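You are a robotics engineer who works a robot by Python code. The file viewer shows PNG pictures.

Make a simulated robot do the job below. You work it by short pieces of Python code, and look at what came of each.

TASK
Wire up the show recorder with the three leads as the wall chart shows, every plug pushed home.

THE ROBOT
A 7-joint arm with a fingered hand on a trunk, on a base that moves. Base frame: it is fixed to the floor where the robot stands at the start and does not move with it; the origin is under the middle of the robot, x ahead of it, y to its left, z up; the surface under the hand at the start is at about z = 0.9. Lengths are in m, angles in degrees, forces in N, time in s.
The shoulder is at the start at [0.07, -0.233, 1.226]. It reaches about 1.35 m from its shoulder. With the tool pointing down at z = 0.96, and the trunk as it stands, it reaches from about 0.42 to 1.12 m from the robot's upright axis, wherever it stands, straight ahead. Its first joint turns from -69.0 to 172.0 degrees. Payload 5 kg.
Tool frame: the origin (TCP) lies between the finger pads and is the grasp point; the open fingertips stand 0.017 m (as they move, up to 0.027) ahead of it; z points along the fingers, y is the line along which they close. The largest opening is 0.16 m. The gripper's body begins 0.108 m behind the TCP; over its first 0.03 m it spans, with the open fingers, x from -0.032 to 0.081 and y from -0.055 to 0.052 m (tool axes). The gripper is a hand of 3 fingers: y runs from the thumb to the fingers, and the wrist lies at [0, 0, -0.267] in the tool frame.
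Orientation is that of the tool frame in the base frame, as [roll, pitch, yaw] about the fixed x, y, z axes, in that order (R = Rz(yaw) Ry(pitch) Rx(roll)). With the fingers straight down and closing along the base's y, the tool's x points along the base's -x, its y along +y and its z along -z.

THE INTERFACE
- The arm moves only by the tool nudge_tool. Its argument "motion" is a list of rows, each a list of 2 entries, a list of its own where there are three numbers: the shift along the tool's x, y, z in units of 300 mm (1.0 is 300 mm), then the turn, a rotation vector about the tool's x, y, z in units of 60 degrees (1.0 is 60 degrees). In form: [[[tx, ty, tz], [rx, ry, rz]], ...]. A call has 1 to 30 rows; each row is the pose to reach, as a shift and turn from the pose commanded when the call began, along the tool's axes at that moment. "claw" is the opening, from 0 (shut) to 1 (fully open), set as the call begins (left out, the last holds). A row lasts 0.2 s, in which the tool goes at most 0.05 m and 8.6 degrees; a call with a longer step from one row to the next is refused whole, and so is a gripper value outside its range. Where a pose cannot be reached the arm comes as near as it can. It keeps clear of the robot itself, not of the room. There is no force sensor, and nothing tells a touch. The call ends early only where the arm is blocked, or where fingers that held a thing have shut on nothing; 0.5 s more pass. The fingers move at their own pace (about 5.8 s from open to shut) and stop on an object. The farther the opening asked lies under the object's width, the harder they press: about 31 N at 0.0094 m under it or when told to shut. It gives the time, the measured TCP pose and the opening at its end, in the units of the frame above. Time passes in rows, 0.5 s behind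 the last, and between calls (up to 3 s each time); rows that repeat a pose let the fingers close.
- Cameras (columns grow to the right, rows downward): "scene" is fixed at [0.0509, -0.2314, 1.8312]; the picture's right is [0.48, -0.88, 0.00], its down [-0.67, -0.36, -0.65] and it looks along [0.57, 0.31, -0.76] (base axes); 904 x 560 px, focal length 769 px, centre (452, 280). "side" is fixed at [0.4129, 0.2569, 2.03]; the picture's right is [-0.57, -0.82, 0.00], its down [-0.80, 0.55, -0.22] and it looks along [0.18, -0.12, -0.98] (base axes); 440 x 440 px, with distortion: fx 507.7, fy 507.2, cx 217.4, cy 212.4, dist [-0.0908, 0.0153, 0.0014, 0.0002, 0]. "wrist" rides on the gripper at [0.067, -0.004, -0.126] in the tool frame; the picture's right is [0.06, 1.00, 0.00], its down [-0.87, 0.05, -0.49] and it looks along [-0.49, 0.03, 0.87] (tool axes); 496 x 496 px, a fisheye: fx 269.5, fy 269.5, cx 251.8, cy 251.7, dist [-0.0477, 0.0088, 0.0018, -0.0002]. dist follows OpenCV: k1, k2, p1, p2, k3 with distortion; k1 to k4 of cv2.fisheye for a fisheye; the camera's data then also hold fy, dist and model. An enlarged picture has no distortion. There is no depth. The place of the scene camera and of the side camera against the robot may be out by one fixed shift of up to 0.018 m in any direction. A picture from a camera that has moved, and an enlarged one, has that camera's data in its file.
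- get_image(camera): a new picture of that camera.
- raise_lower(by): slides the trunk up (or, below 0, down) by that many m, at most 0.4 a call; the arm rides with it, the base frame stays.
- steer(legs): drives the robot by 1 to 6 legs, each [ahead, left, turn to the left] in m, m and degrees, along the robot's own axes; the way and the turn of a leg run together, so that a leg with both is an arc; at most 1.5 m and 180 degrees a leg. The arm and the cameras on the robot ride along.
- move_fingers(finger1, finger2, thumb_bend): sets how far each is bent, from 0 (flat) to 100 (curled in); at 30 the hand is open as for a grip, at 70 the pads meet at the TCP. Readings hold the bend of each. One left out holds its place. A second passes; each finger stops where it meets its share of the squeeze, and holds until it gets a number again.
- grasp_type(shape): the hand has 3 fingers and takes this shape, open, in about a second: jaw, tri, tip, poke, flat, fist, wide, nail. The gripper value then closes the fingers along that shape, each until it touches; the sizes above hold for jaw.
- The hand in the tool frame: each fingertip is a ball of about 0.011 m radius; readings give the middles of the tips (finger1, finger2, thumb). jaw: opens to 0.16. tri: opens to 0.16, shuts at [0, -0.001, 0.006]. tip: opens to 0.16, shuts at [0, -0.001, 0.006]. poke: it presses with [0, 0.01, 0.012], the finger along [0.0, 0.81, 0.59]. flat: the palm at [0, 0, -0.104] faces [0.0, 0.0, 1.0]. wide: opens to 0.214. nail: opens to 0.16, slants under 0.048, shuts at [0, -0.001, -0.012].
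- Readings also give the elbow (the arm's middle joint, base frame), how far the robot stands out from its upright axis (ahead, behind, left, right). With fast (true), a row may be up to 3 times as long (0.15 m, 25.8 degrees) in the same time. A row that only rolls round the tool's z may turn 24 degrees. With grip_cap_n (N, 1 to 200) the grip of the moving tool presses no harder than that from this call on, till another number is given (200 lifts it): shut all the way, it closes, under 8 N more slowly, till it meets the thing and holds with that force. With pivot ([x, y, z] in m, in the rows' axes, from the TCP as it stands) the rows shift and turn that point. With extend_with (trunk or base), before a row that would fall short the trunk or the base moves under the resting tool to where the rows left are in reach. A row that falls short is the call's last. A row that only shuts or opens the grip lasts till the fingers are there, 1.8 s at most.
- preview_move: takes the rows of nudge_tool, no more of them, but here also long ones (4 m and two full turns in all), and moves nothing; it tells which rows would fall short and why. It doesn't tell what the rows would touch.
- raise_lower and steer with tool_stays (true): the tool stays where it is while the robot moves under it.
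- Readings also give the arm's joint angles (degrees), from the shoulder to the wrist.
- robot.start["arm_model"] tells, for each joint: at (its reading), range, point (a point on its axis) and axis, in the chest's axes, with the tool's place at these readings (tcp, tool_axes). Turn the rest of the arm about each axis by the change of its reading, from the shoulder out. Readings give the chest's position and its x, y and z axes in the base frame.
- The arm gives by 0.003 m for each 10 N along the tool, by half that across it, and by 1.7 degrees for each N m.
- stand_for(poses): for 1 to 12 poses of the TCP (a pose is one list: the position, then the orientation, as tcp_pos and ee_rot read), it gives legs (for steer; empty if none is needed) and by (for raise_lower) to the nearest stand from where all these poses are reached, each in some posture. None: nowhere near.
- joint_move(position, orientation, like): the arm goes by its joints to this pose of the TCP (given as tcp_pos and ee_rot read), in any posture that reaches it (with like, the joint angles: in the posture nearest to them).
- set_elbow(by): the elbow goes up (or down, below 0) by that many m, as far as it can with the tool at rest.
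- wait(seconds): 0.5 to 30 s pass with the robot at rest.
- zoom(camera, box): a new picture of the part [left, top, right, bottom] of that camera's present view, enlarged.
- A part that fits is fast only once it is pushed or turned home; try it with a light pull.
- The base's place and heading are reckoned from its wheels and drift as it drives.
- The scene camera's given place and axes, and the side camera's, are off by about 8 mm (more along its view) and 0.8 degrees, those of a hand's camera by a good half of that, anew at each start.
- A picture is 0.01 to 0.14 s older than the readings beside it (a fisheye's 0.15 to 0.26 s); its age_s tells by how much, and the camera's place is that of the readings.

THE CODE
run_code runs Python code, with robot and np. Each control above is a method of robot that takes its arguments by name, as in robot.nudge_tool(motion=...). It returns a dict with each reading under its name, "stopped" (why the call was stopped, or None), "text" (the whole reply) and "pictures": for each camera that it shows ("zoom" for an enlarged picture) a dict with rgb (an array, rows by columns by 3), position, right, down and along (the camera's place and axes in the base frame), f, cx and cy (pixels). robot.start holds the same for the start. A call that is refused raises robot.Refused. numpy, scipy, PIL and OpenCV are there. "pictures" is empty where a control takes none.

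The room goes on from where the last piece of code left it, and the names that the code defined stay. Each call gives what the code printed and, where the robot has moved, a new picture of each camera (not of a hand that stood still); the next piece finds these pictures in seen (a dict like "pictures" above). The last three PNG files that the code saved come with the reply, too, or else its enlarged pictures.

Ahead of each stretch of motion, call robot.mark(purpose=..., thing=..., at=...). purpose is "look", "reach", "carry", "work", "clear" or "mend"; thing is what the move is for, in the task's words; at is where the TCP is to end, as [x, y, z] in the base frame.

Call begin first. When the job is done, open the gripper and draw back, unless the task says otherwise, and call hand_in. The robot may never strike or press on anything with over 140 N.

Request:
begin()

```text
The code runs in /workdir/runs/start0.
time: 0.0
tcp_pos: [0.6868, 0.1062, 1.2437]
ee_rot: [179.9, 0.0, -180.0]
finger_gap: 0.1598
shape: jaw
bend: [30.0, 30.0, 30.0]
fingertips: [[0.0144, 0.0897, 0.0067], [-0.0151, 0.0897, 0.0072], [-0.0003, -0.0925, 0.0047]]
joint angles: [132.1, 9.3, -102.7, 92.3, -83.7, 41.0, 80.5]
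elbow: [0.4941, -0.285, 1.5965]
trunk travel left (down, up): [-0.616, 0.324]
robot x, y, heading: [0.0013, -0.0002, 0.0]
stands out: [0.745, 0.28, 0.28, 0.369]
chest position: [0.0051, -0.0012, 1.2244]
chest axes: [[1.0, 0.0, -0.0044], [0.0, 1.0, 0.0017], [0.0044, -0.0017, 1.0]]
at 0 s; pictures: scene, wrist, side
```

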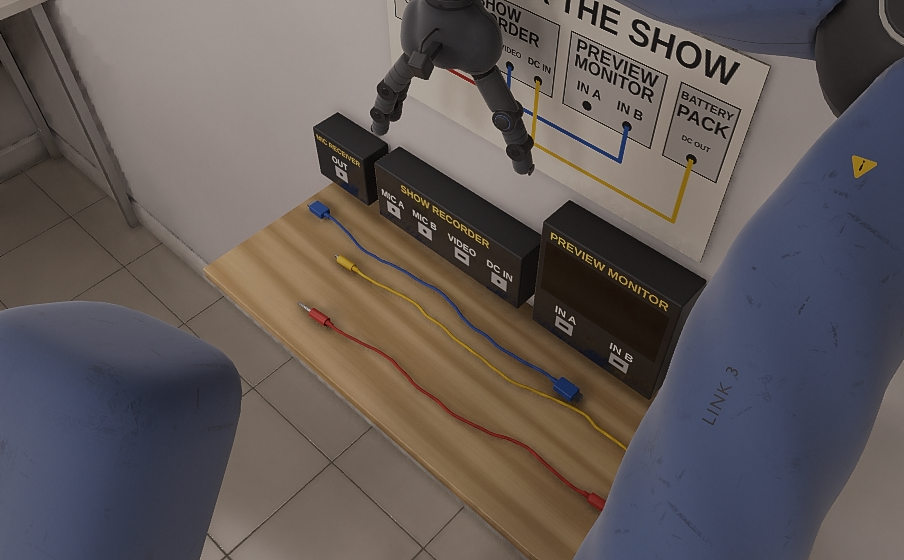

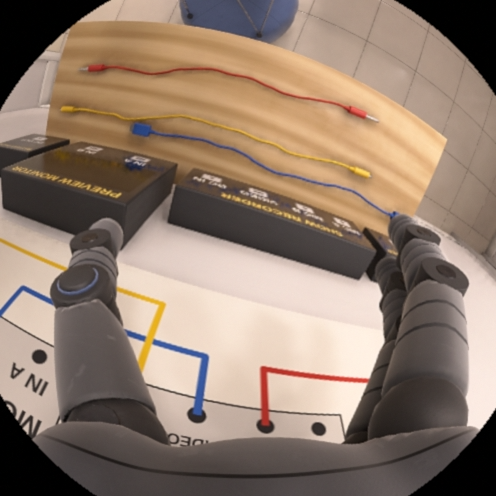

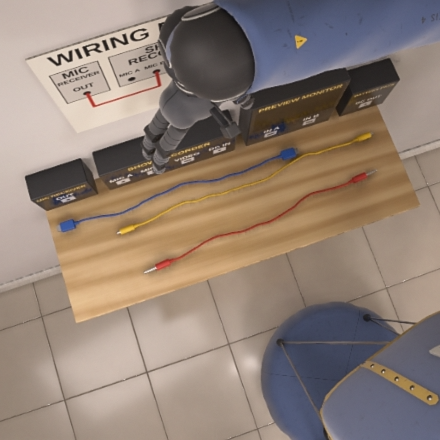

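```python
import json
s=robot.start
for k,v in s.items():
    if k not in('pictures','text'): print(k,v)
for c,p in s['pictures'].items():
    print(c,{k:(v if k!='rgb' else v.shape) for k,v in p.items()})
z1=robot.zoom(camera='side',box=[10,10,220,220])
z2=robot.zoom(camera='scene',box=[380,0,780,270])
z3=robot.zoom(camera='side',box=[220,30,430,240])
print({k:(v if k!='rgb' else v.shape) for k,v in z1['pictures']['zoom'].items()})
```

```text
stopped None
time 0.0
tcp_pos [0.6868, 0.1062, 1.2437]
ee_rot [179.9, 0.0, -180.0]
finger_gap 0.1598
shape jaw
bend [30.0, 30.0, 30.0]
fingertips [[0.0144, 0.0897, 0.0067], [-0.0151, 0.0897, 0.0072], [-0.0003, -0.0925, 0.0047]]
joint angles [132.1, 9.3, -102.7, 92.3, -83.7, 41.0, 80.5]
elbow [0.4941, -0.285, 1.5965]
trunk travel left (down, up) [-0.616, 0.324]
robot x, y, heading [0.0013, -0.0002, 0.0]
stands out [0.745, 0.28, 0.28, 0.369]
chest position [0.0051, -0.0012, 1.2244]
chest axes [[1.0, 0.0, -0.0044], [0.0, 1.0, 0.0017], [0.0044, -0.0017, 1.0]]
arm_model {'at': [132.14, 9.32, -102.67, 92.27, -83.68, 41.04, 80.53], 'range': [[-66.0, 170.0], [-23.0, 147.0], [-147.0, 147.0], [2.0, 144.0], [-84.0, 84.0], [-115.0, 115.0], [-172.0, 172.0]], 'point': [[0.0647, -0.1432, 0.0011], [0.0647, -0.2311, 0.0012], [0.1875, -0.2582, 0.1133], [0.484, -0.2851, 0.3728], [0.6117, 0.121, 0.3624], [0.6732, 0.1106, 0.2919], [0.6737, 0.1105, 0.2369]], 'axis': [[0.0, -1.0, 0.0017], [0.6741, -0.0013, -0.7386], [0.7289, -0.1608, 0.6655], [-0.6315, 0.2176, 0.7442], [0.7388, -0.1225, 0.6627], [0.1645, 0.9864, -0.001], [0.0079, -0.0024, -1.0]], 'slides': [False, False, False, False, False, False, False], 'tcp': [0.6753, 0.11, 0.0251], 'tool_axes': [[-1.0, -0.0001, -0.0079], [-0.0001, 1.0, -0.0024], [0.0079, -0.0024, -1.0]]}
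scene {'position': array([ 0.0509, -0.2314,  1.8312]), 'right': array([ 0.4755, -0.8797,  0.    ]), 'down': array([-0.6712, -0.3628, -0.6464]), 'along': array([ 0.5687,  0.3073, -0.763 ]), 'f': 769.3, 'cx': 452.0, 'cy': 280.0, 'age_s': 0.032, 'rgb': (560, 904, 3)}
wrist {'position': array([0.6207, 0.1006, 1.3721]), 'right': array([-0.061 ,  0.9982,  0.0012]), 'down': array([0.8692, 0.0525, 0.4916]), 'along': array([ 0.4906,  0.0311, -0.8708]), 'f': 269.5, 'cx': 251.8, 'cy': 251.7, 'fy': 269.5, 'dist': array([-0.0477,  0.0088,  0.0018, -0.0002]), 'model': 'fisheye', 'age_s': 0.233, 'rgb': (496, 496, 3)}
side {'position': array([0.4129, 0.2569, 2.03  ]), 'right': array([-0.567 , -0.8237,  0.    ]), 'down': array([-0.8037,  0.5533, -0.2191]), 'along': array([ 0.1804, -0.1242, -0.9757]), 'f': 507.7, 'cx': 217.4, 'cy': 212.4, 'fy': 507.2, 'dist': array([-0.0908,  0.0153,  0.0014,  0.0002,  0.    ]), 'model': 'radial', 'age_s': 0.029, 'rgb': (440, 440, 3)}
{'position': array([0.4129, 0.2569, 2.03  ]), 'right': array([-0.567 , -0.8237,  0.    ]), 'down': array([-0.8037,  0.5533, -0.2191]), 'along': array([ 0.1804, -0.1242, -0.9757]), 'f': 1029.6, 'cx': 434.2, 'cy': 424.4, 'age_s': 0.029, 'rgb': (440, 440, 3)}
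at 0 s; pictures: 002_zoom.png, 003_zoom.png, 004_zoom.png
```

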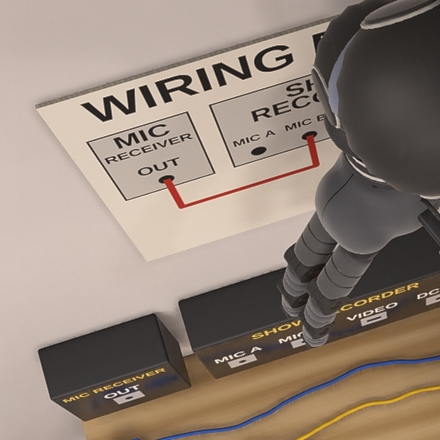

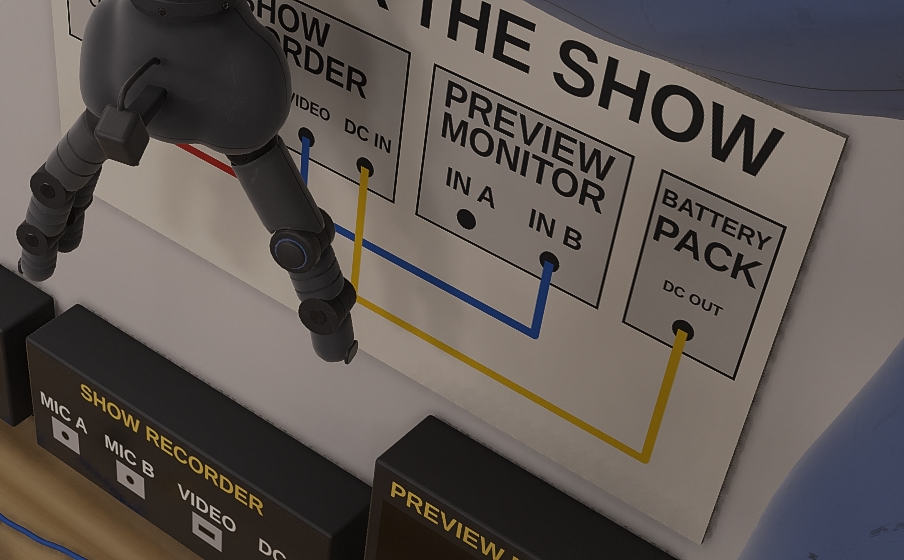

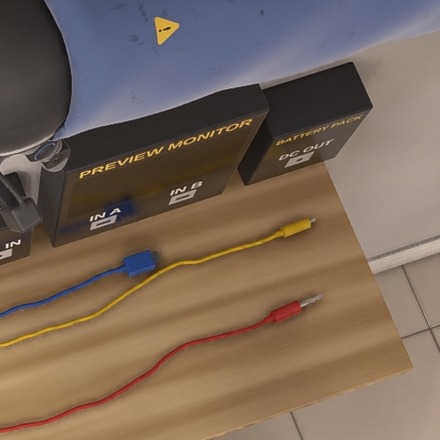

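```python
from PIL import Image
import cv2
from scipy.spatial.transform import Rotation as Rot
Z={}
def zoom(name,cam,box):
    p=robot.zoom(camera=cam,box=[int(round(b)) for b in box])['pictures']['zoom']; Z[name]=p; return p
def save(name,img): Image.fromarray(np.ascontiguousarray(img)).save(name)
zoom('s_l','scene',[290,140,440,233])
zoom('s_m','scene',[400,205,550,298])
zoom('s_r','scene',[520,305,680,404])
```

```text
at 0 s; pictures: 005_zoom.png, 006_zoom.png, 007_zoom.png
```

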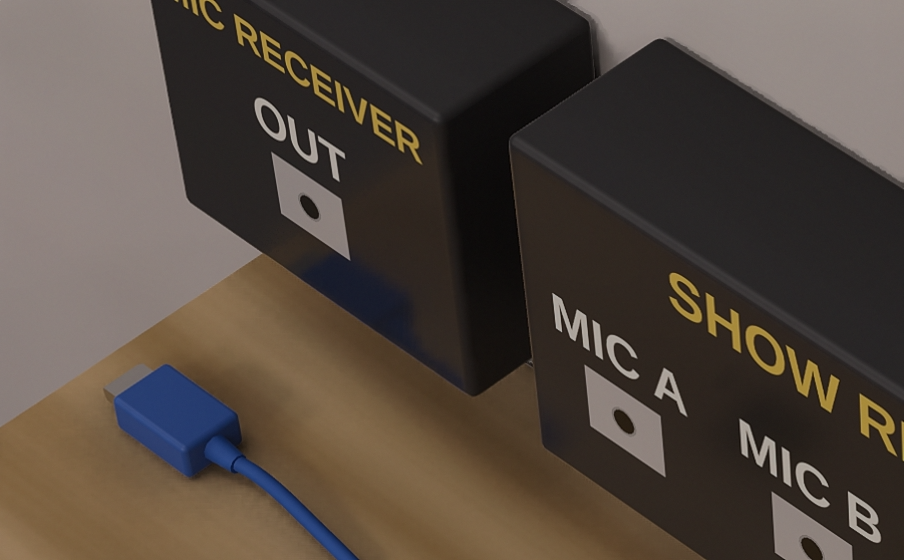

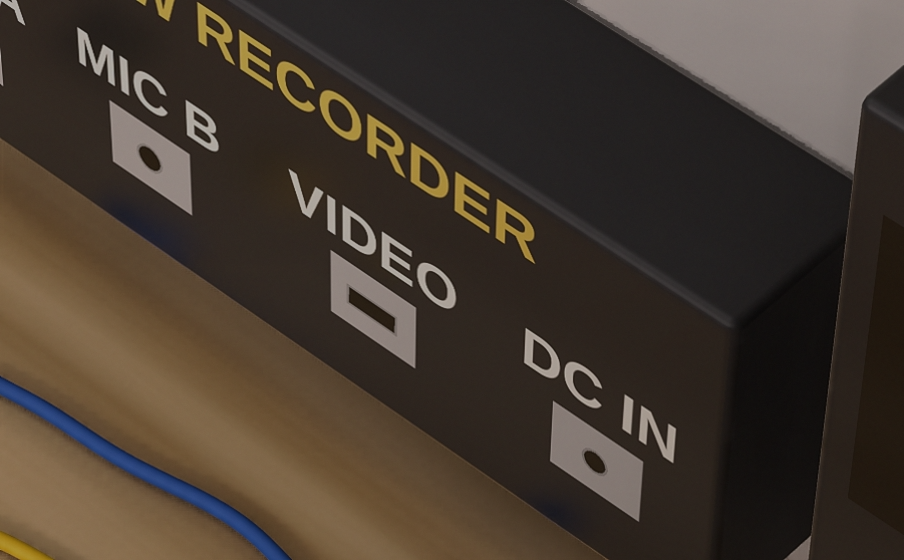

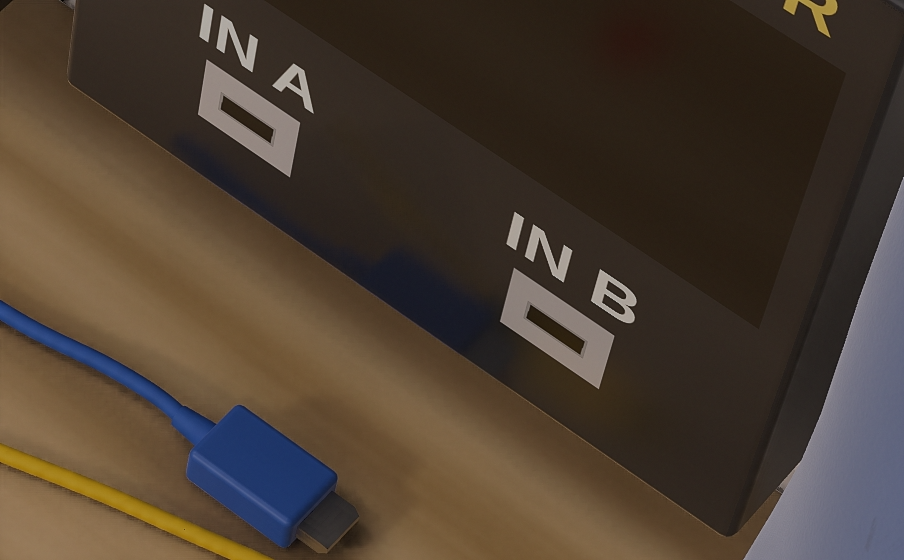

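```python
zoom('s_p','scene',[260,240,410,333])
zoom('s_p2','scene',[520,440,670,533])
zoom('s_all','scene',[190,100,720,428])
```

```text
at 0 s; pictures: 008_zoom.png, 009_zoom.png, 010_zoom.png
```

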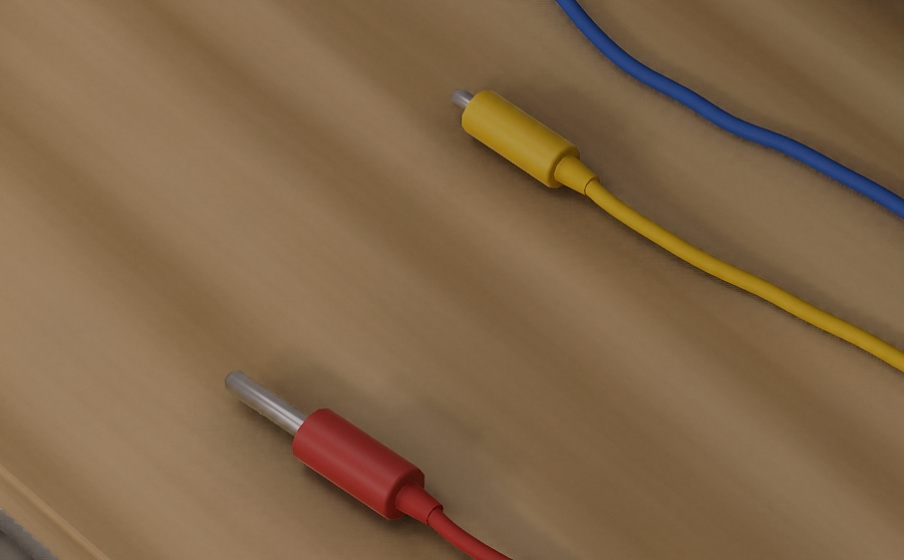

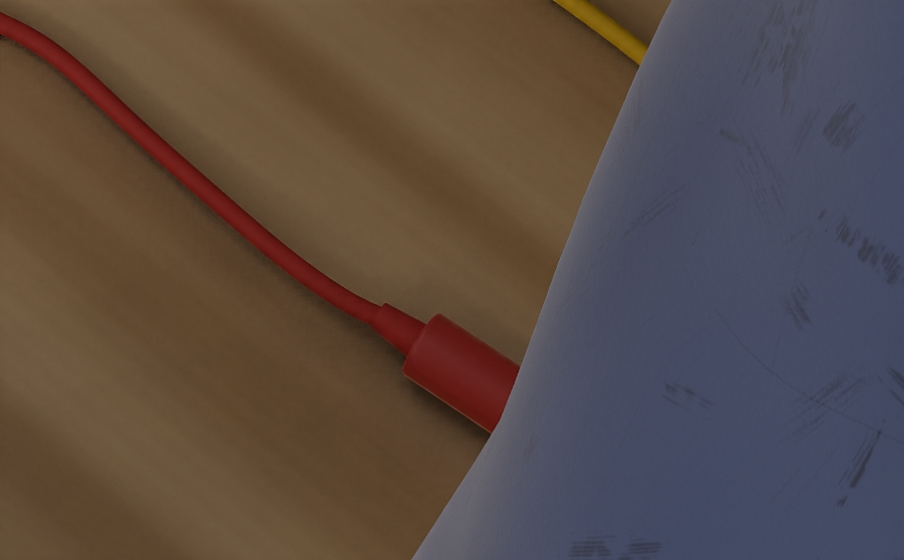

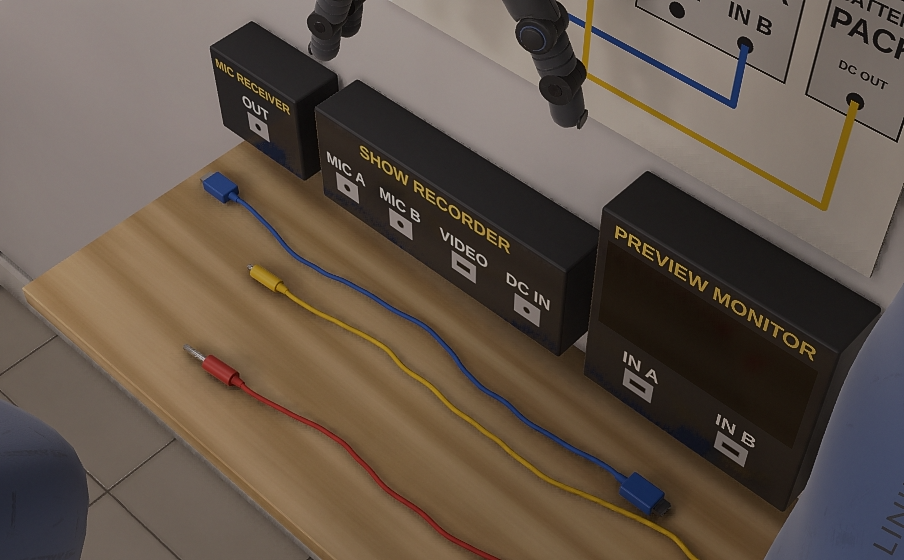

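```python
a=zoom('d1','side',[35,170,109,244])
b=zoom('d2','side',[105,210,179,284])
c=zoom('d3','side',[105,130,179,204])
d=zoom('d4','side',[170,115,244,189])
e=zoom('d5','side',[255,100,329,174])
f=zoom('d6','side',[325,80,399,154])
g=zoom('d7','side',[325,125,399,199])
save('m1.png',np.vstack([np.hstack([a['rgb'],b['rgb']]),np.hstack([c['rgb'],d['rgb']])]))
save('m2.png',np.vstack([np.hstack([e['rgb'],f['rgb']]),np.hstack([g['rgb'],g['rgb']*0])]))
```

```text
at 0 s; pictures: m1.png, m2.png
```

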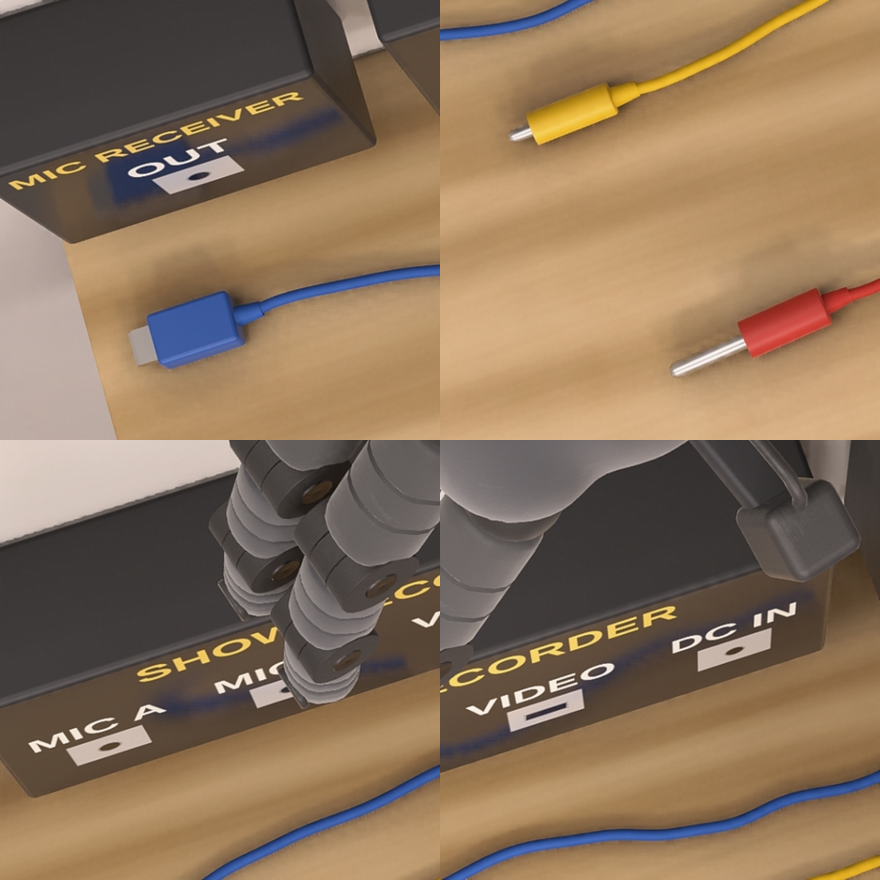

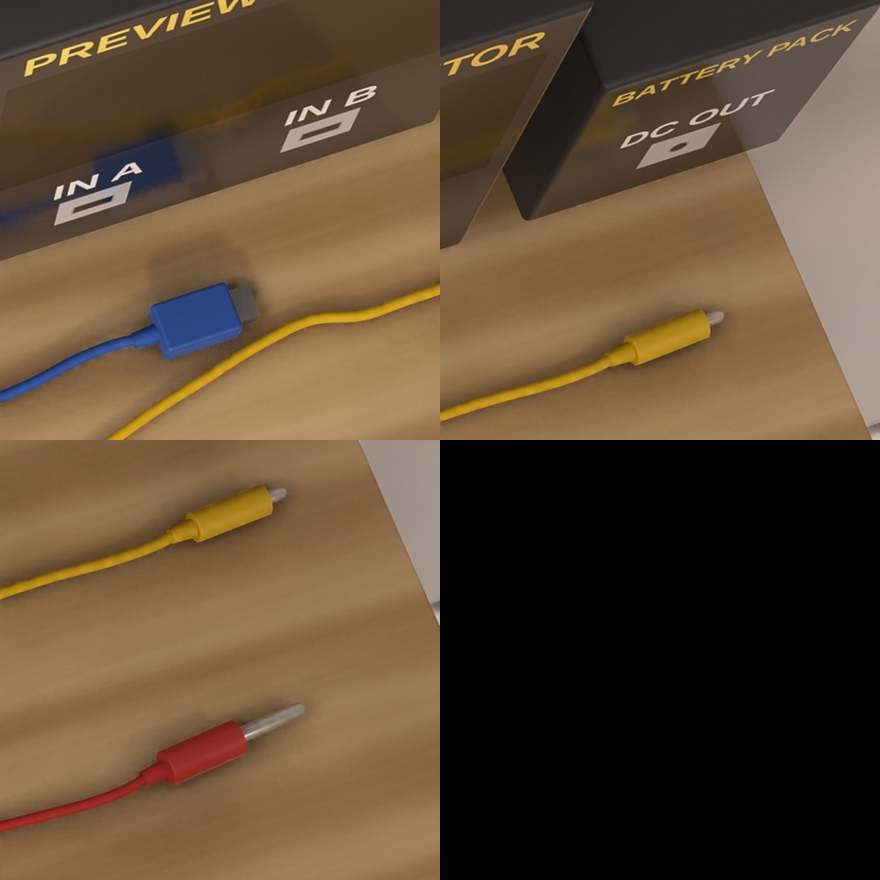

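```python
np.set_printoptions(precision=4,suppress=True,linewidth=160)
def camR(p):
    M=np.array([p['right'],p['down'],p['along']],float).T
    u,_,vt=np.linalg.svd(M); return u@vt
def ray_cam(p,uv):
    uv=np.array(uv,float); f=p['f']; fy=p.get('fy',f)
    K=np.array([[f,0,p['cx']],[0,fy,p['cy']],[0,0,1]])
    m=p.get('model')
    if m=='fisheye': n=cv2.fisheye.undistortPoints(uv.reshape(1,1,2),K,np.array(p['dist'])).ravel()
    elif m=='radial': n=cv2.undistortPoints(uv.reshape(1,1,2),K,np.array(p['dist'])).ravel()
    else: n=np.array([(uv[0]-p['cx'])/f,(uv[1]-p['cy'])/fy])
    d=np.array([n[0],n[1],1]); return d/np.linalg.norm(d)
def ray(p,uv): return np.array(p['position'],float), camR(p)@ray_cam(p,uv)
def tri(rs):
    A=np.zeros((3,3));b=np.zeros(3)
    for o,d in rs:
        M=np.eye(3)-np.outer(d,d);A+=M;b+=M@o
    x=np.linalg.solve(A,b)
    return x,[round(float(np.linalg.norm(np.cross(x-o,d))),4) for o,d in rs]
def onz(r,z): o,d=r; return o+d*(z-o[2])/d[2]
P={'OUT':[('s_l',(310,206.5)),('d1',(199,175.5))],
'MICA':[('s_l',(624.5,421)),('d3',(109,306.5))],
'VIDEO':[('s_m',(372,310)),('d4',(105.5,270))],
'DCIN':[('s_m',(595,461.5)),('d4',(294.5,210))],
'INA':[('s_r',(247.5,119)),('d5',(93,203.5))],
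'INB':[('s_r',(556,329)),('d5',(320,130.5))],
'rec_bl':[('s_l',(187,199)),('d1',(72,243))],
'rec_br':[('s_l',(472,397)),('d1',(376,146))],
'rec_tr':[('s_l',(440,120)),('d1',(309,73))],
'redL_tip':[('s_p',(229,377)),('d2',(231,373))],
'yelL_tip':[('s_p',(455,96)),('d2',(70,137))],
}
for k,v in P.items(): print(k,*tri([ray(Z[n],uv) for n,uv in v]))
a=zoom('w1','wrist',[170,150,290,270])
b=zoom('w2','wrist',[280,150,400,270])
c=zoom('w3','wrist',[0,90,170,260])
d=zoom('w4','wrist',[300,70,420,190])
print({k:(v if k!='rgb' else v.shape) for k,v in a.items()})
save('m1.png',np.vstack([np.hstack([a['rgb'],b['rgb']]),np.hstack([c['rgb'],d['rgb']])]))
```

```text
OUT [0.8062 0.3756 0.9801] [0.0077, 0.0077]
MICA [0.7725 0.2561 0.9828] [0.0064, 0.0064]
VIDEO [0.7332 0.1153 0.9859] [0.0056, 0.0056]
DCIN [0.7131 0.0453 0.988 ] [0.0048, 0.0048]
INA [ 0.6811 -0.068   0.9906] [0.0037, 0.0037]
INB [ 0.6569 -0.1547  0.9923] [0.0028, 0.0028]
rec_bl [0.8235 0.4328 0.9453] [0.0084, 0.0084]
rec_br [0.791  0.3175 0.9475] [0.0071, 0.0071]
rec_tr [0.7916 0.3179 1.0457] [0.0072, 0.0072]
redL_tip [0.597  0.3299 0.8979] [0.0054, 0.0054]
yelL_tip [0.707  0.3327 0.8983] [0.0067, 0.0067]
{'position': array([0.6207, 0.1006, 1.3721]), 'right': array([-0.061 ,  0.9982,  0.0012]), 'down': array([0.8692, 0.0525, 0.4916]), 'along': array([ 0.4906,  0.0311, -0.8708]), 'f': 1020.5, 'cx': 341.1, 'cy': 423.7, 'age_s': 0.233, 'rgb': (496, 496, 3)}
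at 0 s; pictures: m1.png
```

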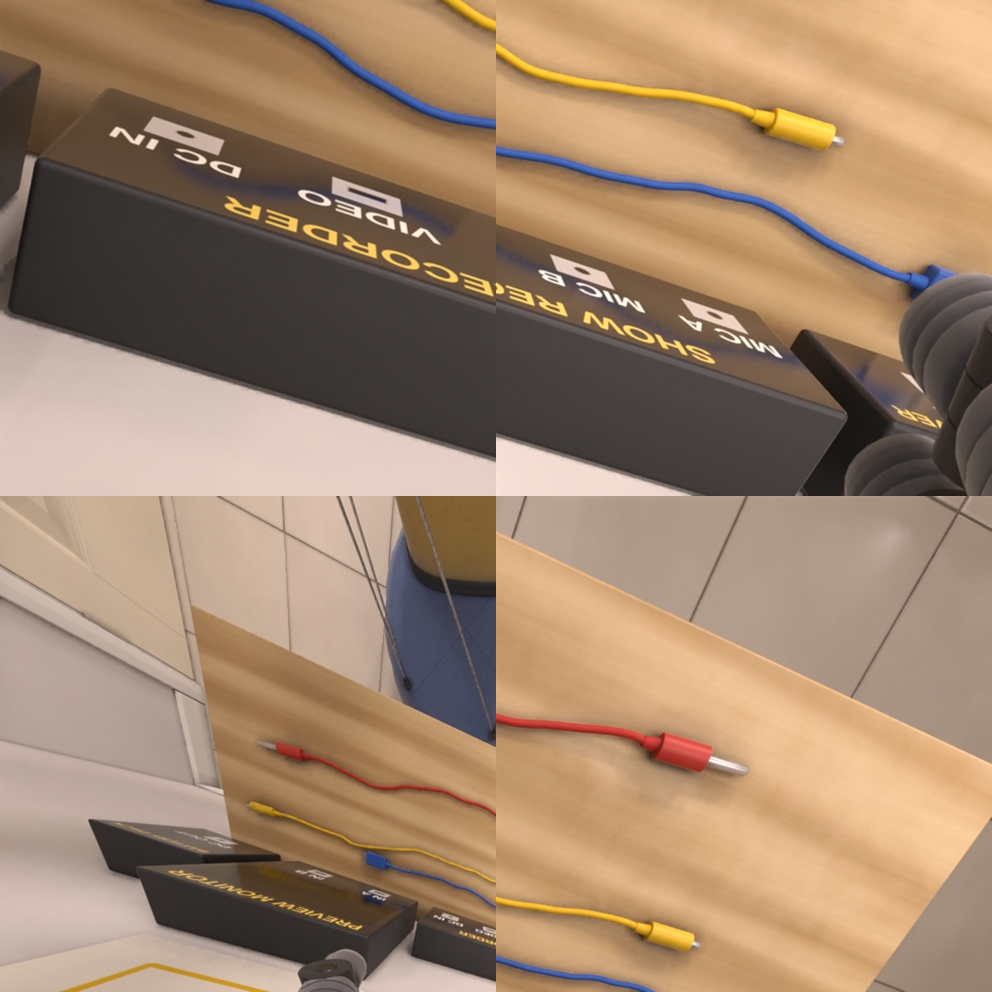

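```python
zoom('f1','scene',[470,100,610,187])
zoom('f2','scene',[330,60,470,147])
a=zoom('f3','wrist',[40,200,160,320])
b=zoom('f4','wrist',[360,195,480,315])
save('m1.png',Z['f1']['rgb']);save('m2.png',Z['f2']['rgb'])
save('m3.png',np.hstack([a['rgb'],b['rgb']]))
```

```text
at 0 s; pictures: m1.png, m2.png, m3.png
```

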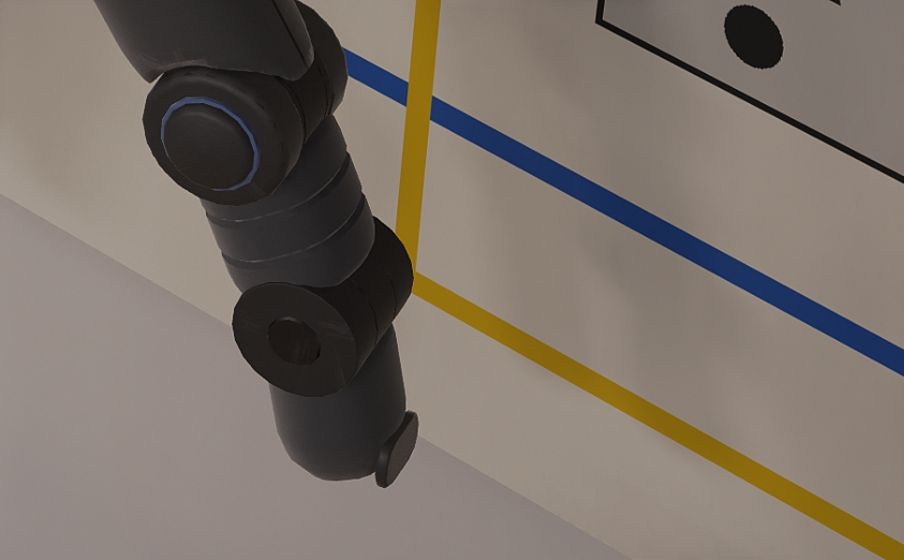

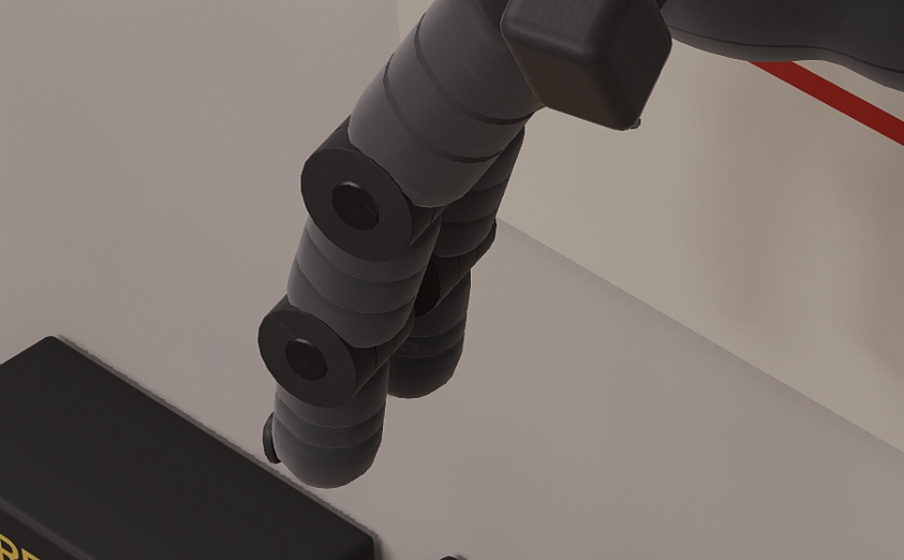

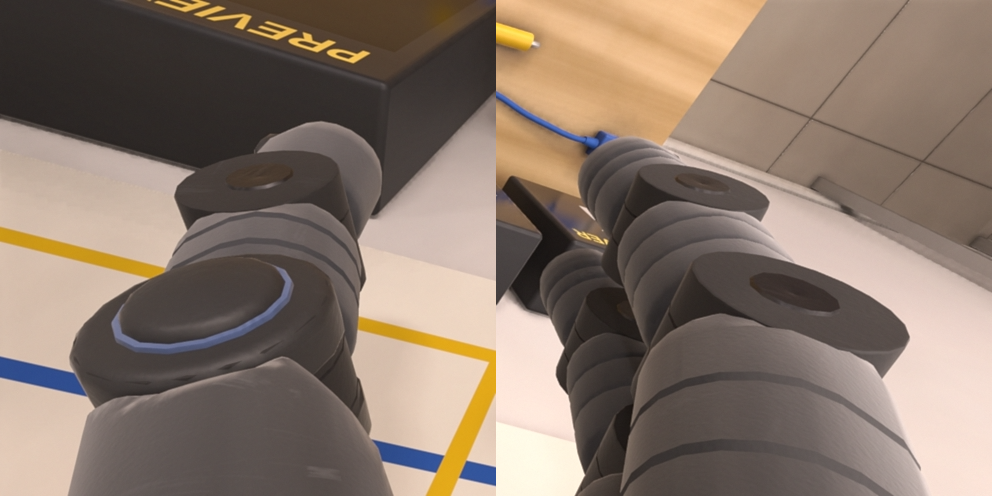

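```python
from scipy.optimize import least_squares
from scipy.ndimage import map_coordinates, gaussian_filter
def refine_quad(img,q,w=4):
    g=gaussian_filter(img.astype(float).mean(2),0.8); q=np.array(q,float)
    for it in range(2):
        c=q.mean(0); L=[]
        for i in range(4):
            a,b=q[i],q[(i+1)%4]; t=(b-a)/np.linalg.norm(b-a); n=np.array([-t[1],t[0]])
            if n@(a-c)<0:n=-n
            ss=np.arange(-w,w+.01,.1); pts=[]
            for l in np.linspace(.2,.8,15):
                p=a+(b-a)*l; xy=p[None]+ss[:,None]*n
                v=map_coordinates(g,[xy[:,1],xy[:,0]],order=3,mode='nearest'); dv=-np.gradient(v)
                pts.append(p+ss[np.argmax(dv)]*n)
            vx,vy,x0,y0=cv2.fitLine(np.float32(pts),cv2.DIST_HUBER,0,.01,.01).ravel()
            L.append(np.cross([x0,y0,1],[x0+vx*50,y0+vy*50,1]))
        q=np.array([(lambda h:h[:2]/h[2])(np.cross(L[i-1],L[i])) for i in range(4)]); w=2
    return q
def pose(r): return np.array(r['tcp_pos'],float),Rot.from_euler('xyz',r['ee_rot'],degrees=True).as_matrix()
OBS=[]  # (cam, pic, uv, key, sigma_rad)
def addplate(cam,name,sock,q,w=4):
    q2=refine_quad(Z[name]['rgb'],q,w)
    for i in range(4): OBS.append((cam,name,q2[i],('pl',sock,i),0.7/Z[name]['f']))
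    return np.abs(q2-q).max()
for a in [('scene','s_l','OUT',[(272,152),(342,200),(350,261),(281,213)]),
('scene','s_l','MICA',[(585,364),(662,416),(665,477),(589,425)]),
('scene','s_m','MICB',[(110,100),(190,154),(192,215),(113,162)]),
('scene','s_m','VIDEO',[(331,250),(416,307),(415,368),(331,311)]),
('scene','s_m','DCIN',[(554,401),(643,461),(640,522),(551,461)]),
('scene','s_r','INA',[(207,60),(300,123),(290,177),(198,115)]),
('scene','s_r','INB',[(514,268),(614,336),(599,389),(500,321)]),
('side','d1','OUT',[(153,177),(229,155),(244,172),(168,196)]),
('side','d3','MICA',[(66,308),(143,285),(152,303),(76,327)]),
('side','d4','VIDEO',[(66,272),(141,249),(145,269),(70,291)]),
('side','d4','DCIN',[(258,211),(332,188),(330,208),(257,231)]),
('side','d5','INA',[(60,203),(133,181),(125,202),(53,225)]),
('side','d5','INB',[(290,130),(361,108),(350,130),(279,153)]),
('side','d6','DCOUT',[(212,146),(281,124),(264,147),(196,169)]),
('wrist','w1','DCIN',[(217,154),(143,133),(154,117),(224,137)]),
('wrist','w1','VIDEO',[(403,217),(331,196),(332,177),(400,198)]),
('wrist','w2','MICB',[(115,289),(59,271),(54,254),(106,271)]),
('wrist','w2','MICA',[(253,333),(196,316),(184,298),(237,315)])]:
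    print(a[1],a[2],round(addplate(*a),1),end='; ')
p0,R0=pose(s); tips=[p0+R0@np.array(t) for t in s['fingertips']]
def proj0(p,X):
    c=camR(p).T@(np.array(X)-p['position']); return np.array([p['cx']+p['f']*c[0]/c[2],p['cy']+p['f']*c[1]/c[2]]),p['f']/c[2]
print()
for n,i in [('f1',2),('f2',0),('f2',1),('f3',2),('f4',0),('f4',1),('d3',0),('d3',1)]:
    uv,k=proj0(Z[n],tips[i]); print(n,i,uv,k*.011)
```

```text
s_l OUT 1.5; s_l MICA 1.8; s_m MICB 1.2; s_m VIDEO 0.9; s_m DCIN 1.6; s_r INA 1.2; s_r INB 1.0; d1 OUT 2.3; d3 MICA 1.6; d4 VIDEO 1.2; d4 DCIN 0.9; d5 INA 1.2; d5 INB 1.3; d6 DCOUT 2.1; w1 DCIN 3.0; w1 VIDEO 3.1; w2 MICB 3.7; w2 MICA 1.8; 
f1 2 [369.3398 417.6071] 61.26485218545655
f2 0 [362.1384 422.6105] 58.06962577697932
f2 1 [442.4785 339.4788] 57.02652011852346
f3 2 [314.2898 159.7016] 51.35738026660538
f4 0 [123.4527 166.987 ] 46.37225196323122
f4 1 [ 80.6726 270.5306] 42.071320585383134
d3 0 [316.4604 241.6946] 39.67509064879999
d3 1 [258.9812 158.8956] 39.39860066234469
at 0 s; pictures: none, as the robot has not moved
```

```python
POSE={n:(p0,R0) for n in Z}
cur=s
def zoom(name,cam,box):
    p=robot.zoom(camera=cam,box=[int(round(b)) for b in box])['pictures']['zoom']; p['cam']=cam; Z[name]=p; POSE[name]=pose(cur); return p
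for n in Z: Z[n]['cam']='scene' if n[0]=='s' or n in('f1','f2') else 'side' if n[0]=='d' else 'wrist'
for n,i,uv,sg in [('f1',2,(339,416),4),('f2',0,(328,432),4),('f2',1,(409,344),4),('d3',0,(322,226),3),('d3',1,(261,141),3),('f3',2,(321,174),6),('f4',0,(139,183),8)]:
    OBS.append((Z[n]['cam'],n,np.array(uv,float),('abs',tips[i]),sg/Z[n]['f']))
for k in ['rec_bl','rec_br','rec_tr','redL_tip','yelL_tip']:
    for n,uv in P[k]: OBS.append((Z[n]['cam'],n,np.array(uv,float),('free',k),2.5/Z[n]['f']))
for n,uv,k in [('w4',(252,275),'redL_tip'),('w4',(205,449),'yelL_tip'),('w2',(348,142),'yelL_tip')]:
    OBS.append(('wrist',n,np.array(uv,float),('free',k),1.5/Z[n]['f']))
SOCK=['OUT','MICA','MICB','VIDEO','DCIN','INA','INB','DCOUT']
par={'scene':np.zeros(6),'side':np.zeros(6),'wrist':np.zeros(6),'wall':np.array([np.radians(-15.7),.675,.985]),'plate':np.array([.014,.012]),
 'v':np.array([.58,.455,.382,.31,.237,.119,.029,-.12])}
for k in ['rec_bl','rec_br','rec_tr','redL_tip','yelL_tip']: par['F'+k]=tri([ray(Z[n],uv) for n,uv in P[k]])[0]
def campose(p,pr=None):
    pr=pr or par; e=pr[p['cam']]
    if '_R' not in p: p['_R']=camR(p)
    R=p['_R']; o=np.array(p['position'])+R@e[:3]; R=R@cv2.Rodrigues(e[3:])[0]
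    g='G'+str(p.get('grp'))
    if g in pr: o=o+pr[g][:3]; R=R@cv2.Rodrigues(pr[g][3:])[0]
    return o,R
def axes(pr=None):
    a=(pr or par)['wall'][0]; return np.array([np.cos(a),np.sin(a),0]),np.array([-np.sin(a),np.cos(a),0]),np.array([0,0,1.])
def sock(k,pr=None):
    pr=pr or par; n,t,z=axes(pr); return n*pr['wall'][1]+t*pr['v'][SOCK.index(k)]+z*pr['wall'][2]
def keypt(key,pr):
    if key[0]=='abs': return key[1]
    if key[0]=='free': return pr['F'+key[1]]
    n,t,z=axes(pr); sx,sz=[(1,1),(-1,1),(-1,-1),(1,-1),(0,0)][key[2]]
    return sock(key[1],pr)+t*sx*pr['plate'][0]+z*sz*pr['plate'][1]
def BA(verbose=True):
    global par
    keys=list(par); sz=np.cumsum([0]+[len(par[k]) for k in keys])
    un=lambda x:{k:x[sz[i]:sz[i+1]] for i,k in enumerate(keys)}
    D=np.array([ray_cam(Z[o[1]],o[2]) for o in OBS]); SG=np.array([o[4] for o in OBS]); names=list({o[1] for o in OBS})
    def res(x):
        pr=un(x); cp={n:campose(Z[n],pr) for n in names}; kc={}
        def kp(k):
            if k[0]=='abs': return k[1]
            if k not in kc: kc[k]=keypt(k,pr)
            return kc[k]
        V=np.array([(kp(o[3])-cp[o[1]][0])@cp[o[1]][1] for o in OBS]); V/=np.linalg.norm(V,axis=1)[:,None]
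        r=[((V-D)/SG[:,None]).ravel()]
        for c,a,b in(('scene',.012,.012),('side',.012,.012),('wrist',.003,.006)): r+=[pr[c][:3]/a,pr[c][3:]/b]
        for k in keys:
            if k[0]=='G': r+=[pr[k][:3]/.0004,pr[k][3:]/.001]
        return np.concatenate(r)
    sol=least_squares(res,np.concatenate([par[k] for k in keys]),loss='soft_l1',f_scale=2,x_scale=.001)
    par=un(sol.x); sd=un(np.sqrt(np.diag(np.linalg.pinv(sol.jac.T@sol.jac))))
    rr=np.linalg.norm(sol.fun[:3*len(OBS)].reshape(-1,3),axis=1)
    if verbose:
        print({n:round(float(np.mean([r for r,o in zip(rr,OBS) if o[1]==n])),1) for n in sorted(names)})
        for k in keys:
            if k[0]!='G':print(k,par[k],'+-',sd[k])
def cray(n,uv):
    p=Z[n] if isinstance(n,str) else n; o,R=campose(p); return o,R@ray_cam(p,uv)
def proj(n,X):
    p=Z[n] if isinstance(n,str) else n; o,R=campose(p); c=(np.atleast_2d(X)-o)@R
    K=np.array([[p['f'],0,p['cx']],[0,p.get('fy',p['f']),p['cy']],[0,0,1]]); m=p.get('model')
    if m=='fisheye': uv=cv2.fisheye.projectPoints(c.reshape(-1,1,3),np.zeros(3),np.zeros(3),K,np.array(p['dist']))[0].reshape(-1,2)
    elif m=='radial': uv=cv2.projectPoints(c,np.zeros(3),np.zeros(3),K,np.array(p['dist']))[0].reshape(-1,2)
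    else: uv=c[:,:2]/c[:,2:]*p['f']+[p['cx'],p['cy']]
    return uv if np.ndim(X)>1 else uv[0]
BA()
print(np.degrees(par['wall'][0]))
for k in SOCK: print(k,sock(k))
```

```text
{'d1': 0.2, 'd2': 0.3, 'd3': 0.5, 'd4': 0.3, 'd5': 0.2, 'd6': 0.5, 'f1': 0.2, 'f2': 0.5, 'f3': 0.3, 'f4': 0.6, 's_l': 0.3, 's_m': 0.3, 's_p': 0.4, 's_r': 0.4, 'w1': 0.2, 'w2': 0.4, 'w4': 0.4}
scene [0.0018 0.0004 0.0009 0.0012 0.0024 0.0125] +- [0.0034 0.003  0.0041 0.0032 0.0032 0.0032]
side [-0.0027 -0.0016  0.0069 -0.0055  0.0019 -0.0107] +- [0.0028 0.0029 0.0036 0.0031 0.003  0.0038]
wrist [-0.0011 -0.0034  0.0009  0.001  -0.0022 -0.0022] +- [0.0013 0.0012 0.0013 0.0036 0.0034 0.0035]
wall [-0.2654  0.6783  0.9825] +- [0.0038 0.0016 0.0017]
plate [0.0142 0.0112] +- [0.0001 0.0001]
v [ 0.5718  0.4492  0.3807  0.3042  0.2318  0.114   0.0235 -0.1123] +- [0.003  0.0027 0.0026 0.0026 0.0025 0.0026 0.0027 0.003 ]
Frec_bl [0.8202 0.43   0.9496] +- [0.0023 0.0021 0.0028]
Frec_br [0.7895 0.3165 0.9489] +- [0.002  0.0015 0.0027]
Frec_tr [0.7909 0.3168 1.046 ] +- [0.0017 0.0014 0.0021]
FredL_tip [0.5947 0.3277 0.9051] +- [0.0015 0.0015 0.0025]
FyelL_tip [0.7041 0.3312 0.9036] +- [0.0016 0.0015 0.0026]
-15.203846949085138
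OUT [0.8045 0.3739 0.9825]
MICA [0.7723 0.2556 0.9825]
MICB [0.7544 0.1895 0.9825]
VIDEO [0.7343 0.1157 0.9825]
DCIN [0.7153 0.0458 0.9825]
INA [ 0.6844 -0.0678  0.9825]
INB [ 0.6607 -0.1552  0.9825]
DCOUT [ 0.6251 -0.2862  0.9825]
at 0 s; pictures: none, as the robot has not moved
```

```python
def W(X):
    n,t,z=axes(); X=np.array(X); return np.stack([X@n-par['wall'][1],X@t,X[...,2]],-1)
def B(u,v,z):
    n,t,zz=axes(); return n*(u+par['wall'][1])+t*v+zz*z
def cyl(n,pts,z):
    X=[onz(cray(n,p),z) for p in pts]
    f=(X[0]+X[1])/2; r=(X[2]+X[3])/2; d=X[4]-r
    print(n,'dia',np.linalg.norm(X[0]-X[1]).round(4),np.linalg.norm(X[2]-X[3]).round(4),'Lb',np.linalg.norm(f-r).round(4),'Lp',np.linalg.norm(X[4]-f).round(4),'front',f,W(f),'yaw',np.degrees(np.arctan2(d[1],d[0])).round(1))
cyl('d2',[(297,321),(313,359),(377,288),(393,325),(231,373)],.905)
cyl('d2',[(86,111),(98,145),(167,82),(179,116),(70,137)],.904)
cyl('d7',[(238,280),(247,313),(159,313),(170,345),(305,267)],.905)
cyl('d7',[(266,44),(273,74),(187,73),(194,103),(287,51)],.904)
for nm,l in dict(L=[[('s_l',(166,364)),('d1',(149,316))],[('s_l',(238,415)),('d1',(226,292))],[('s_l',(189,451)),('d1',(240,340))],[('s_l',(116,399)),('d1',(163,363))]],
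 R=[[('s_r',(240,406)),('d5',(156,305))],[('s_r',(337,474)),('d5',(226,283))],[('s_r',(287,521)),('d5',(241,330))],[('s_r',(190,453)),('d5',(170,353))]]).items():
    X=[tri([cray(*a) for a in v]) for v in l]
    for x in X: print(nm,x,W(x[0]))
    X=[onz(cray(*v[0]),.9105) for v in l]
    print([np.linalg.norm(X[i]-X[i-1]).round(4) for i in range(4)],np.mean(X,0))
print('table FL',W(tri([cray('s_all',(23,289)),cray(dict(s['pictures']['side'],cam='side'),(77,322))])[0]))
sp=dict(s['pictures']['side'],cam='side')
print('table FR',W(onz(cray(sp,(420,207)),.897)))
def onu(r,u):
    o,d=r;n=axes()[0]; return o+d*(u+par['wall'][1]-o@n)/(d@n)
for nm,uv in dict(monTL=(603,208),monBL=(584,372),monTR=(835,348),recTL=(316,108),recTR=(567,270),recBR=(559,355)).items(): print(nm,W(onu(cray('s_all',uv),0)))
print('rec back',W(onz(cray('s_all',(357,80)),1.05)),W(onz(cray('s_l',(590,18)),1.047)))
# rectified top view
def topview(p,z=.9,res=.001):
    vs=np.arange(.70,-.25,-res); us=np.arange(.1,-.42,-res)
    V,U=np.meshgrid(vs,us); n,t,zz=axes()
    X=(U[...,None]+par['wall'][1])*n+V[...,None]*t+z*zz
    uv=proj(p,X.reshape(-1,3)).reshape(*U.shape,2).astype(np.float32)
    im=cv2.remap(p['rgb'],uv[...,0],uv[...,1],cv2.INTER_CUBIC)
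    for k in SOCK: cv2.circle(im,(int((.7-W(sock(k))[1])/res),int(.1/res)),3,(0,255,0),-1)
    return im
save('m1.png',topview(sp))
```

```text
d2 dia 0.0155 0.0152 Lb 0.0322 Lp 0.0299 front [0.5895 0.2983 0.905 ] [-0.1877  0.4425  0.905 ] yaw 79.7
d2 dia 0.014 0.0141 Lb 0.0323 Lp 0.0089 front [0.7026 0.3222 0.904 ] [-0.0847  0.4951  0.904 ] yaw 76.9
d7 dia 0.0139 0.0137 Lb 0.0346 Lp 0.0285 front [ 0.499  -0.2189  0.905 ] [-0.1393 -0.0803  0.905 ] yaw -99.9
d7 dia 0.013 0.013 Lb 0.0351 Lp 0.0081 front [ 0.5726 -0.2897  0.904 ] [-0.0498 -0.1294  0.904 ] yaw -102.3
L (array([0.7939, 0.4262, 0.9092]), [0.0, 0.0]) [-0.024   0.6195  0.9092]
L (array([0.7859, 0.3966, 0.909 ]), [0.0004, 0.0004]) [-0.0239  0.5888  0.909 ]
L (array([0.7672, 0.4014, 0.9086]), [0.001, 0.001]) [-0.0432  0.5886  0.9086]
L (array([0.7751, 0.4308, 0.9093]), [0.0003, 0.0003]) [-0.0433  0.619   0.9093]
[np.float64(0.019), np.float64(0.0309), np.float64(0.0189), np.float64(0.0312)] [0.7797 0.4125 0.9105]
R (array([ 0.6541, -0.0866,  0.9101]), [0.0002, 0.0002]) [-0.0244  0.088   0.9101]
R (array([ 0.6464, -0.1152,  0.9098]), [0.0002, 0.0002]) [-0.0242  0.0583  0.9098]
R (array([ 0.6277, -0.1091,  0.9098]), [0.0007, 0.0007]) [-0.0439  0.0593  0.9098]
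R (array([ 0.6355, -0.0804,  0.9092]), [0.0004, 0.0004]) [-0.0439  0.0891  0.9092]
[np.float64(0.0194), np.float64(0.0299), np.float64(0.0192), np.float64(0.0296)] [ 0.6407 -0.0981  0.9105]
table FL [-0.2458  0.6444  0.8965]
table FR [-0.2496 -0.1742  0.897 ]
monTL [0.     0.1676 1.1487]
monBL [-0.      0.1669  0.9536]
monTR [ 0.     -0.0273  1.1511]
recTL [0.     0.482  1.0591]
recTR [0.     0.1943 1.0612]
recBR [0.     0.1942 0.9532]
rec back [0.0586 0.4906 1.05  ] [0.0553 0.513  1.047 ]
at 0 s; pictures: m1.png
```

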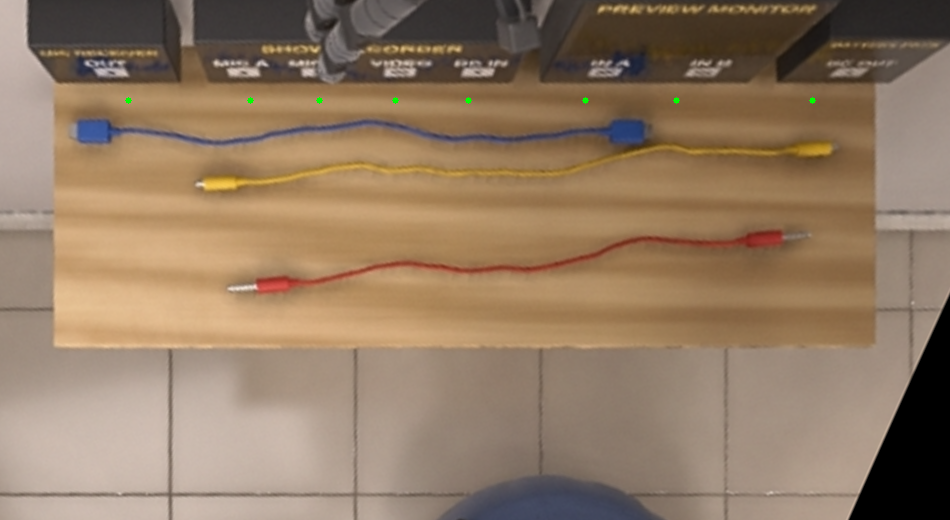

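```python
from scipy.spatial.transform import Slerp
def Rt(yaw,tilt=0,roll=0):
    # yaw: heading of the plug (tool -x); tilt>0 leans hand back over the cable; roll>0 leans hand to the plug's right (thumb side)
    return (Rot.from_euler('z',yaw,degrees=True)*Rot.from_euler('x',roll,degrees=True)*Rot.from_euler('y',-tilt,degrees=True)).as_matrix()@np.diag([-1,1,-1.])
cmd=[p0.copy(),Rt(0)]
def rows(ps):
    return [[list(map(float,cmd[1].T@(p-cmd[0])/.3)),list(map(float,Rot.from_matrix(cmd[1].T@R).as_rotvec(degrees=True)/60))] for p,R in ps]
def prev(ps):
    r=robot.preview_move(motion=rows(ps)); return r['text']
psi=np.degrees(par['wall'][0])
print(Rt(0,10)[:,2],Rt(0,0,10)[:,2])
ins=lambda k,u=-.027:(B(u,W(sock(k))[1],1.0),Rt(psi,3))
print(prev([(B(-.185,.415,1.0),Rt(80)),(B(-.185,.415,.92),Rt(80)),ins('OUT',-.08),ins('OUT')]))
print(prev([(B(-.12,-.1,1.05),Rt(-102)),(B(-.05,-.1,.92),Rt(-102,0,8)),ins('DCOUT',-.08),ins('DCOUT')]))
print(prev([(B(-.12,.085,1.05),Rt(-105)),(B(-.035,.085,.92),Rt(-105,0,25)),(B(-.075,.085,.92),Rt(-105,0,0)),ins('INB',-.08),ins('INB')]))
print(prev([(B(-.165,.15,1.05),Rt(-105)),(B(-.165,.15,.92),Rt(-105)),ins('MICB',-.08),ins('MICB')]))
```

```text
[ 0.1736  0.     -0.9848] [ 0.      0.1736 -0.9848]
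every row is in reach
fingertips at the last pose, as now bent (base frame): [[0.786, 0.472, 0.994], [0.815, 0.465, 0.995], [0.753, 0.293, 0.997]]
would fall short: row 1, 2, 3 (row 1: joint 5, 7 at its end (1 is at the shoulder); short by 0.074 m and 17.0 degrees; another posture of the arm reaches the last pose; with extend_with the robot looks for a place from which the rows are in reach)
fingertips at the last pose, as now bent (base frame): [[0.607, -0.188, 0.994], [0.636, -0.195, 0.995], [0.573, -0.367, 0.997]]
would fall short: row 1, 2, 3, 4 (row 1: joint 5, 7 at its end (1 is at the shoulder); short by 0.073 m and 26.0 degrees; another posture of the arm reaches the last pose; with extend_with the robot looks for a place from which the rows are in reach)
fingertips at the last pose, as now bent (base frame): [[0.642, -0.057, 0.994], [0.671, -0.064, 0.995], [0.609, -0.236, 0.997]]
would fall short: row 1, 2, 3 (row 1: joint 5, 7 at its end (1 is at the shoulder); short by 0.079 m and 31.0 degrees; another posture of the arm reaches the last pose; with extend_with the robot looks for a place from which the rows are in reach)
fingertips at the last pose, as now bent (base frame): [[0.736, 0.288, 0.994], [0.765, 0.28, 0.995], [0.703, 0.109, 0.997]]
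at 0 s; pictures: scene, wrist, side
```

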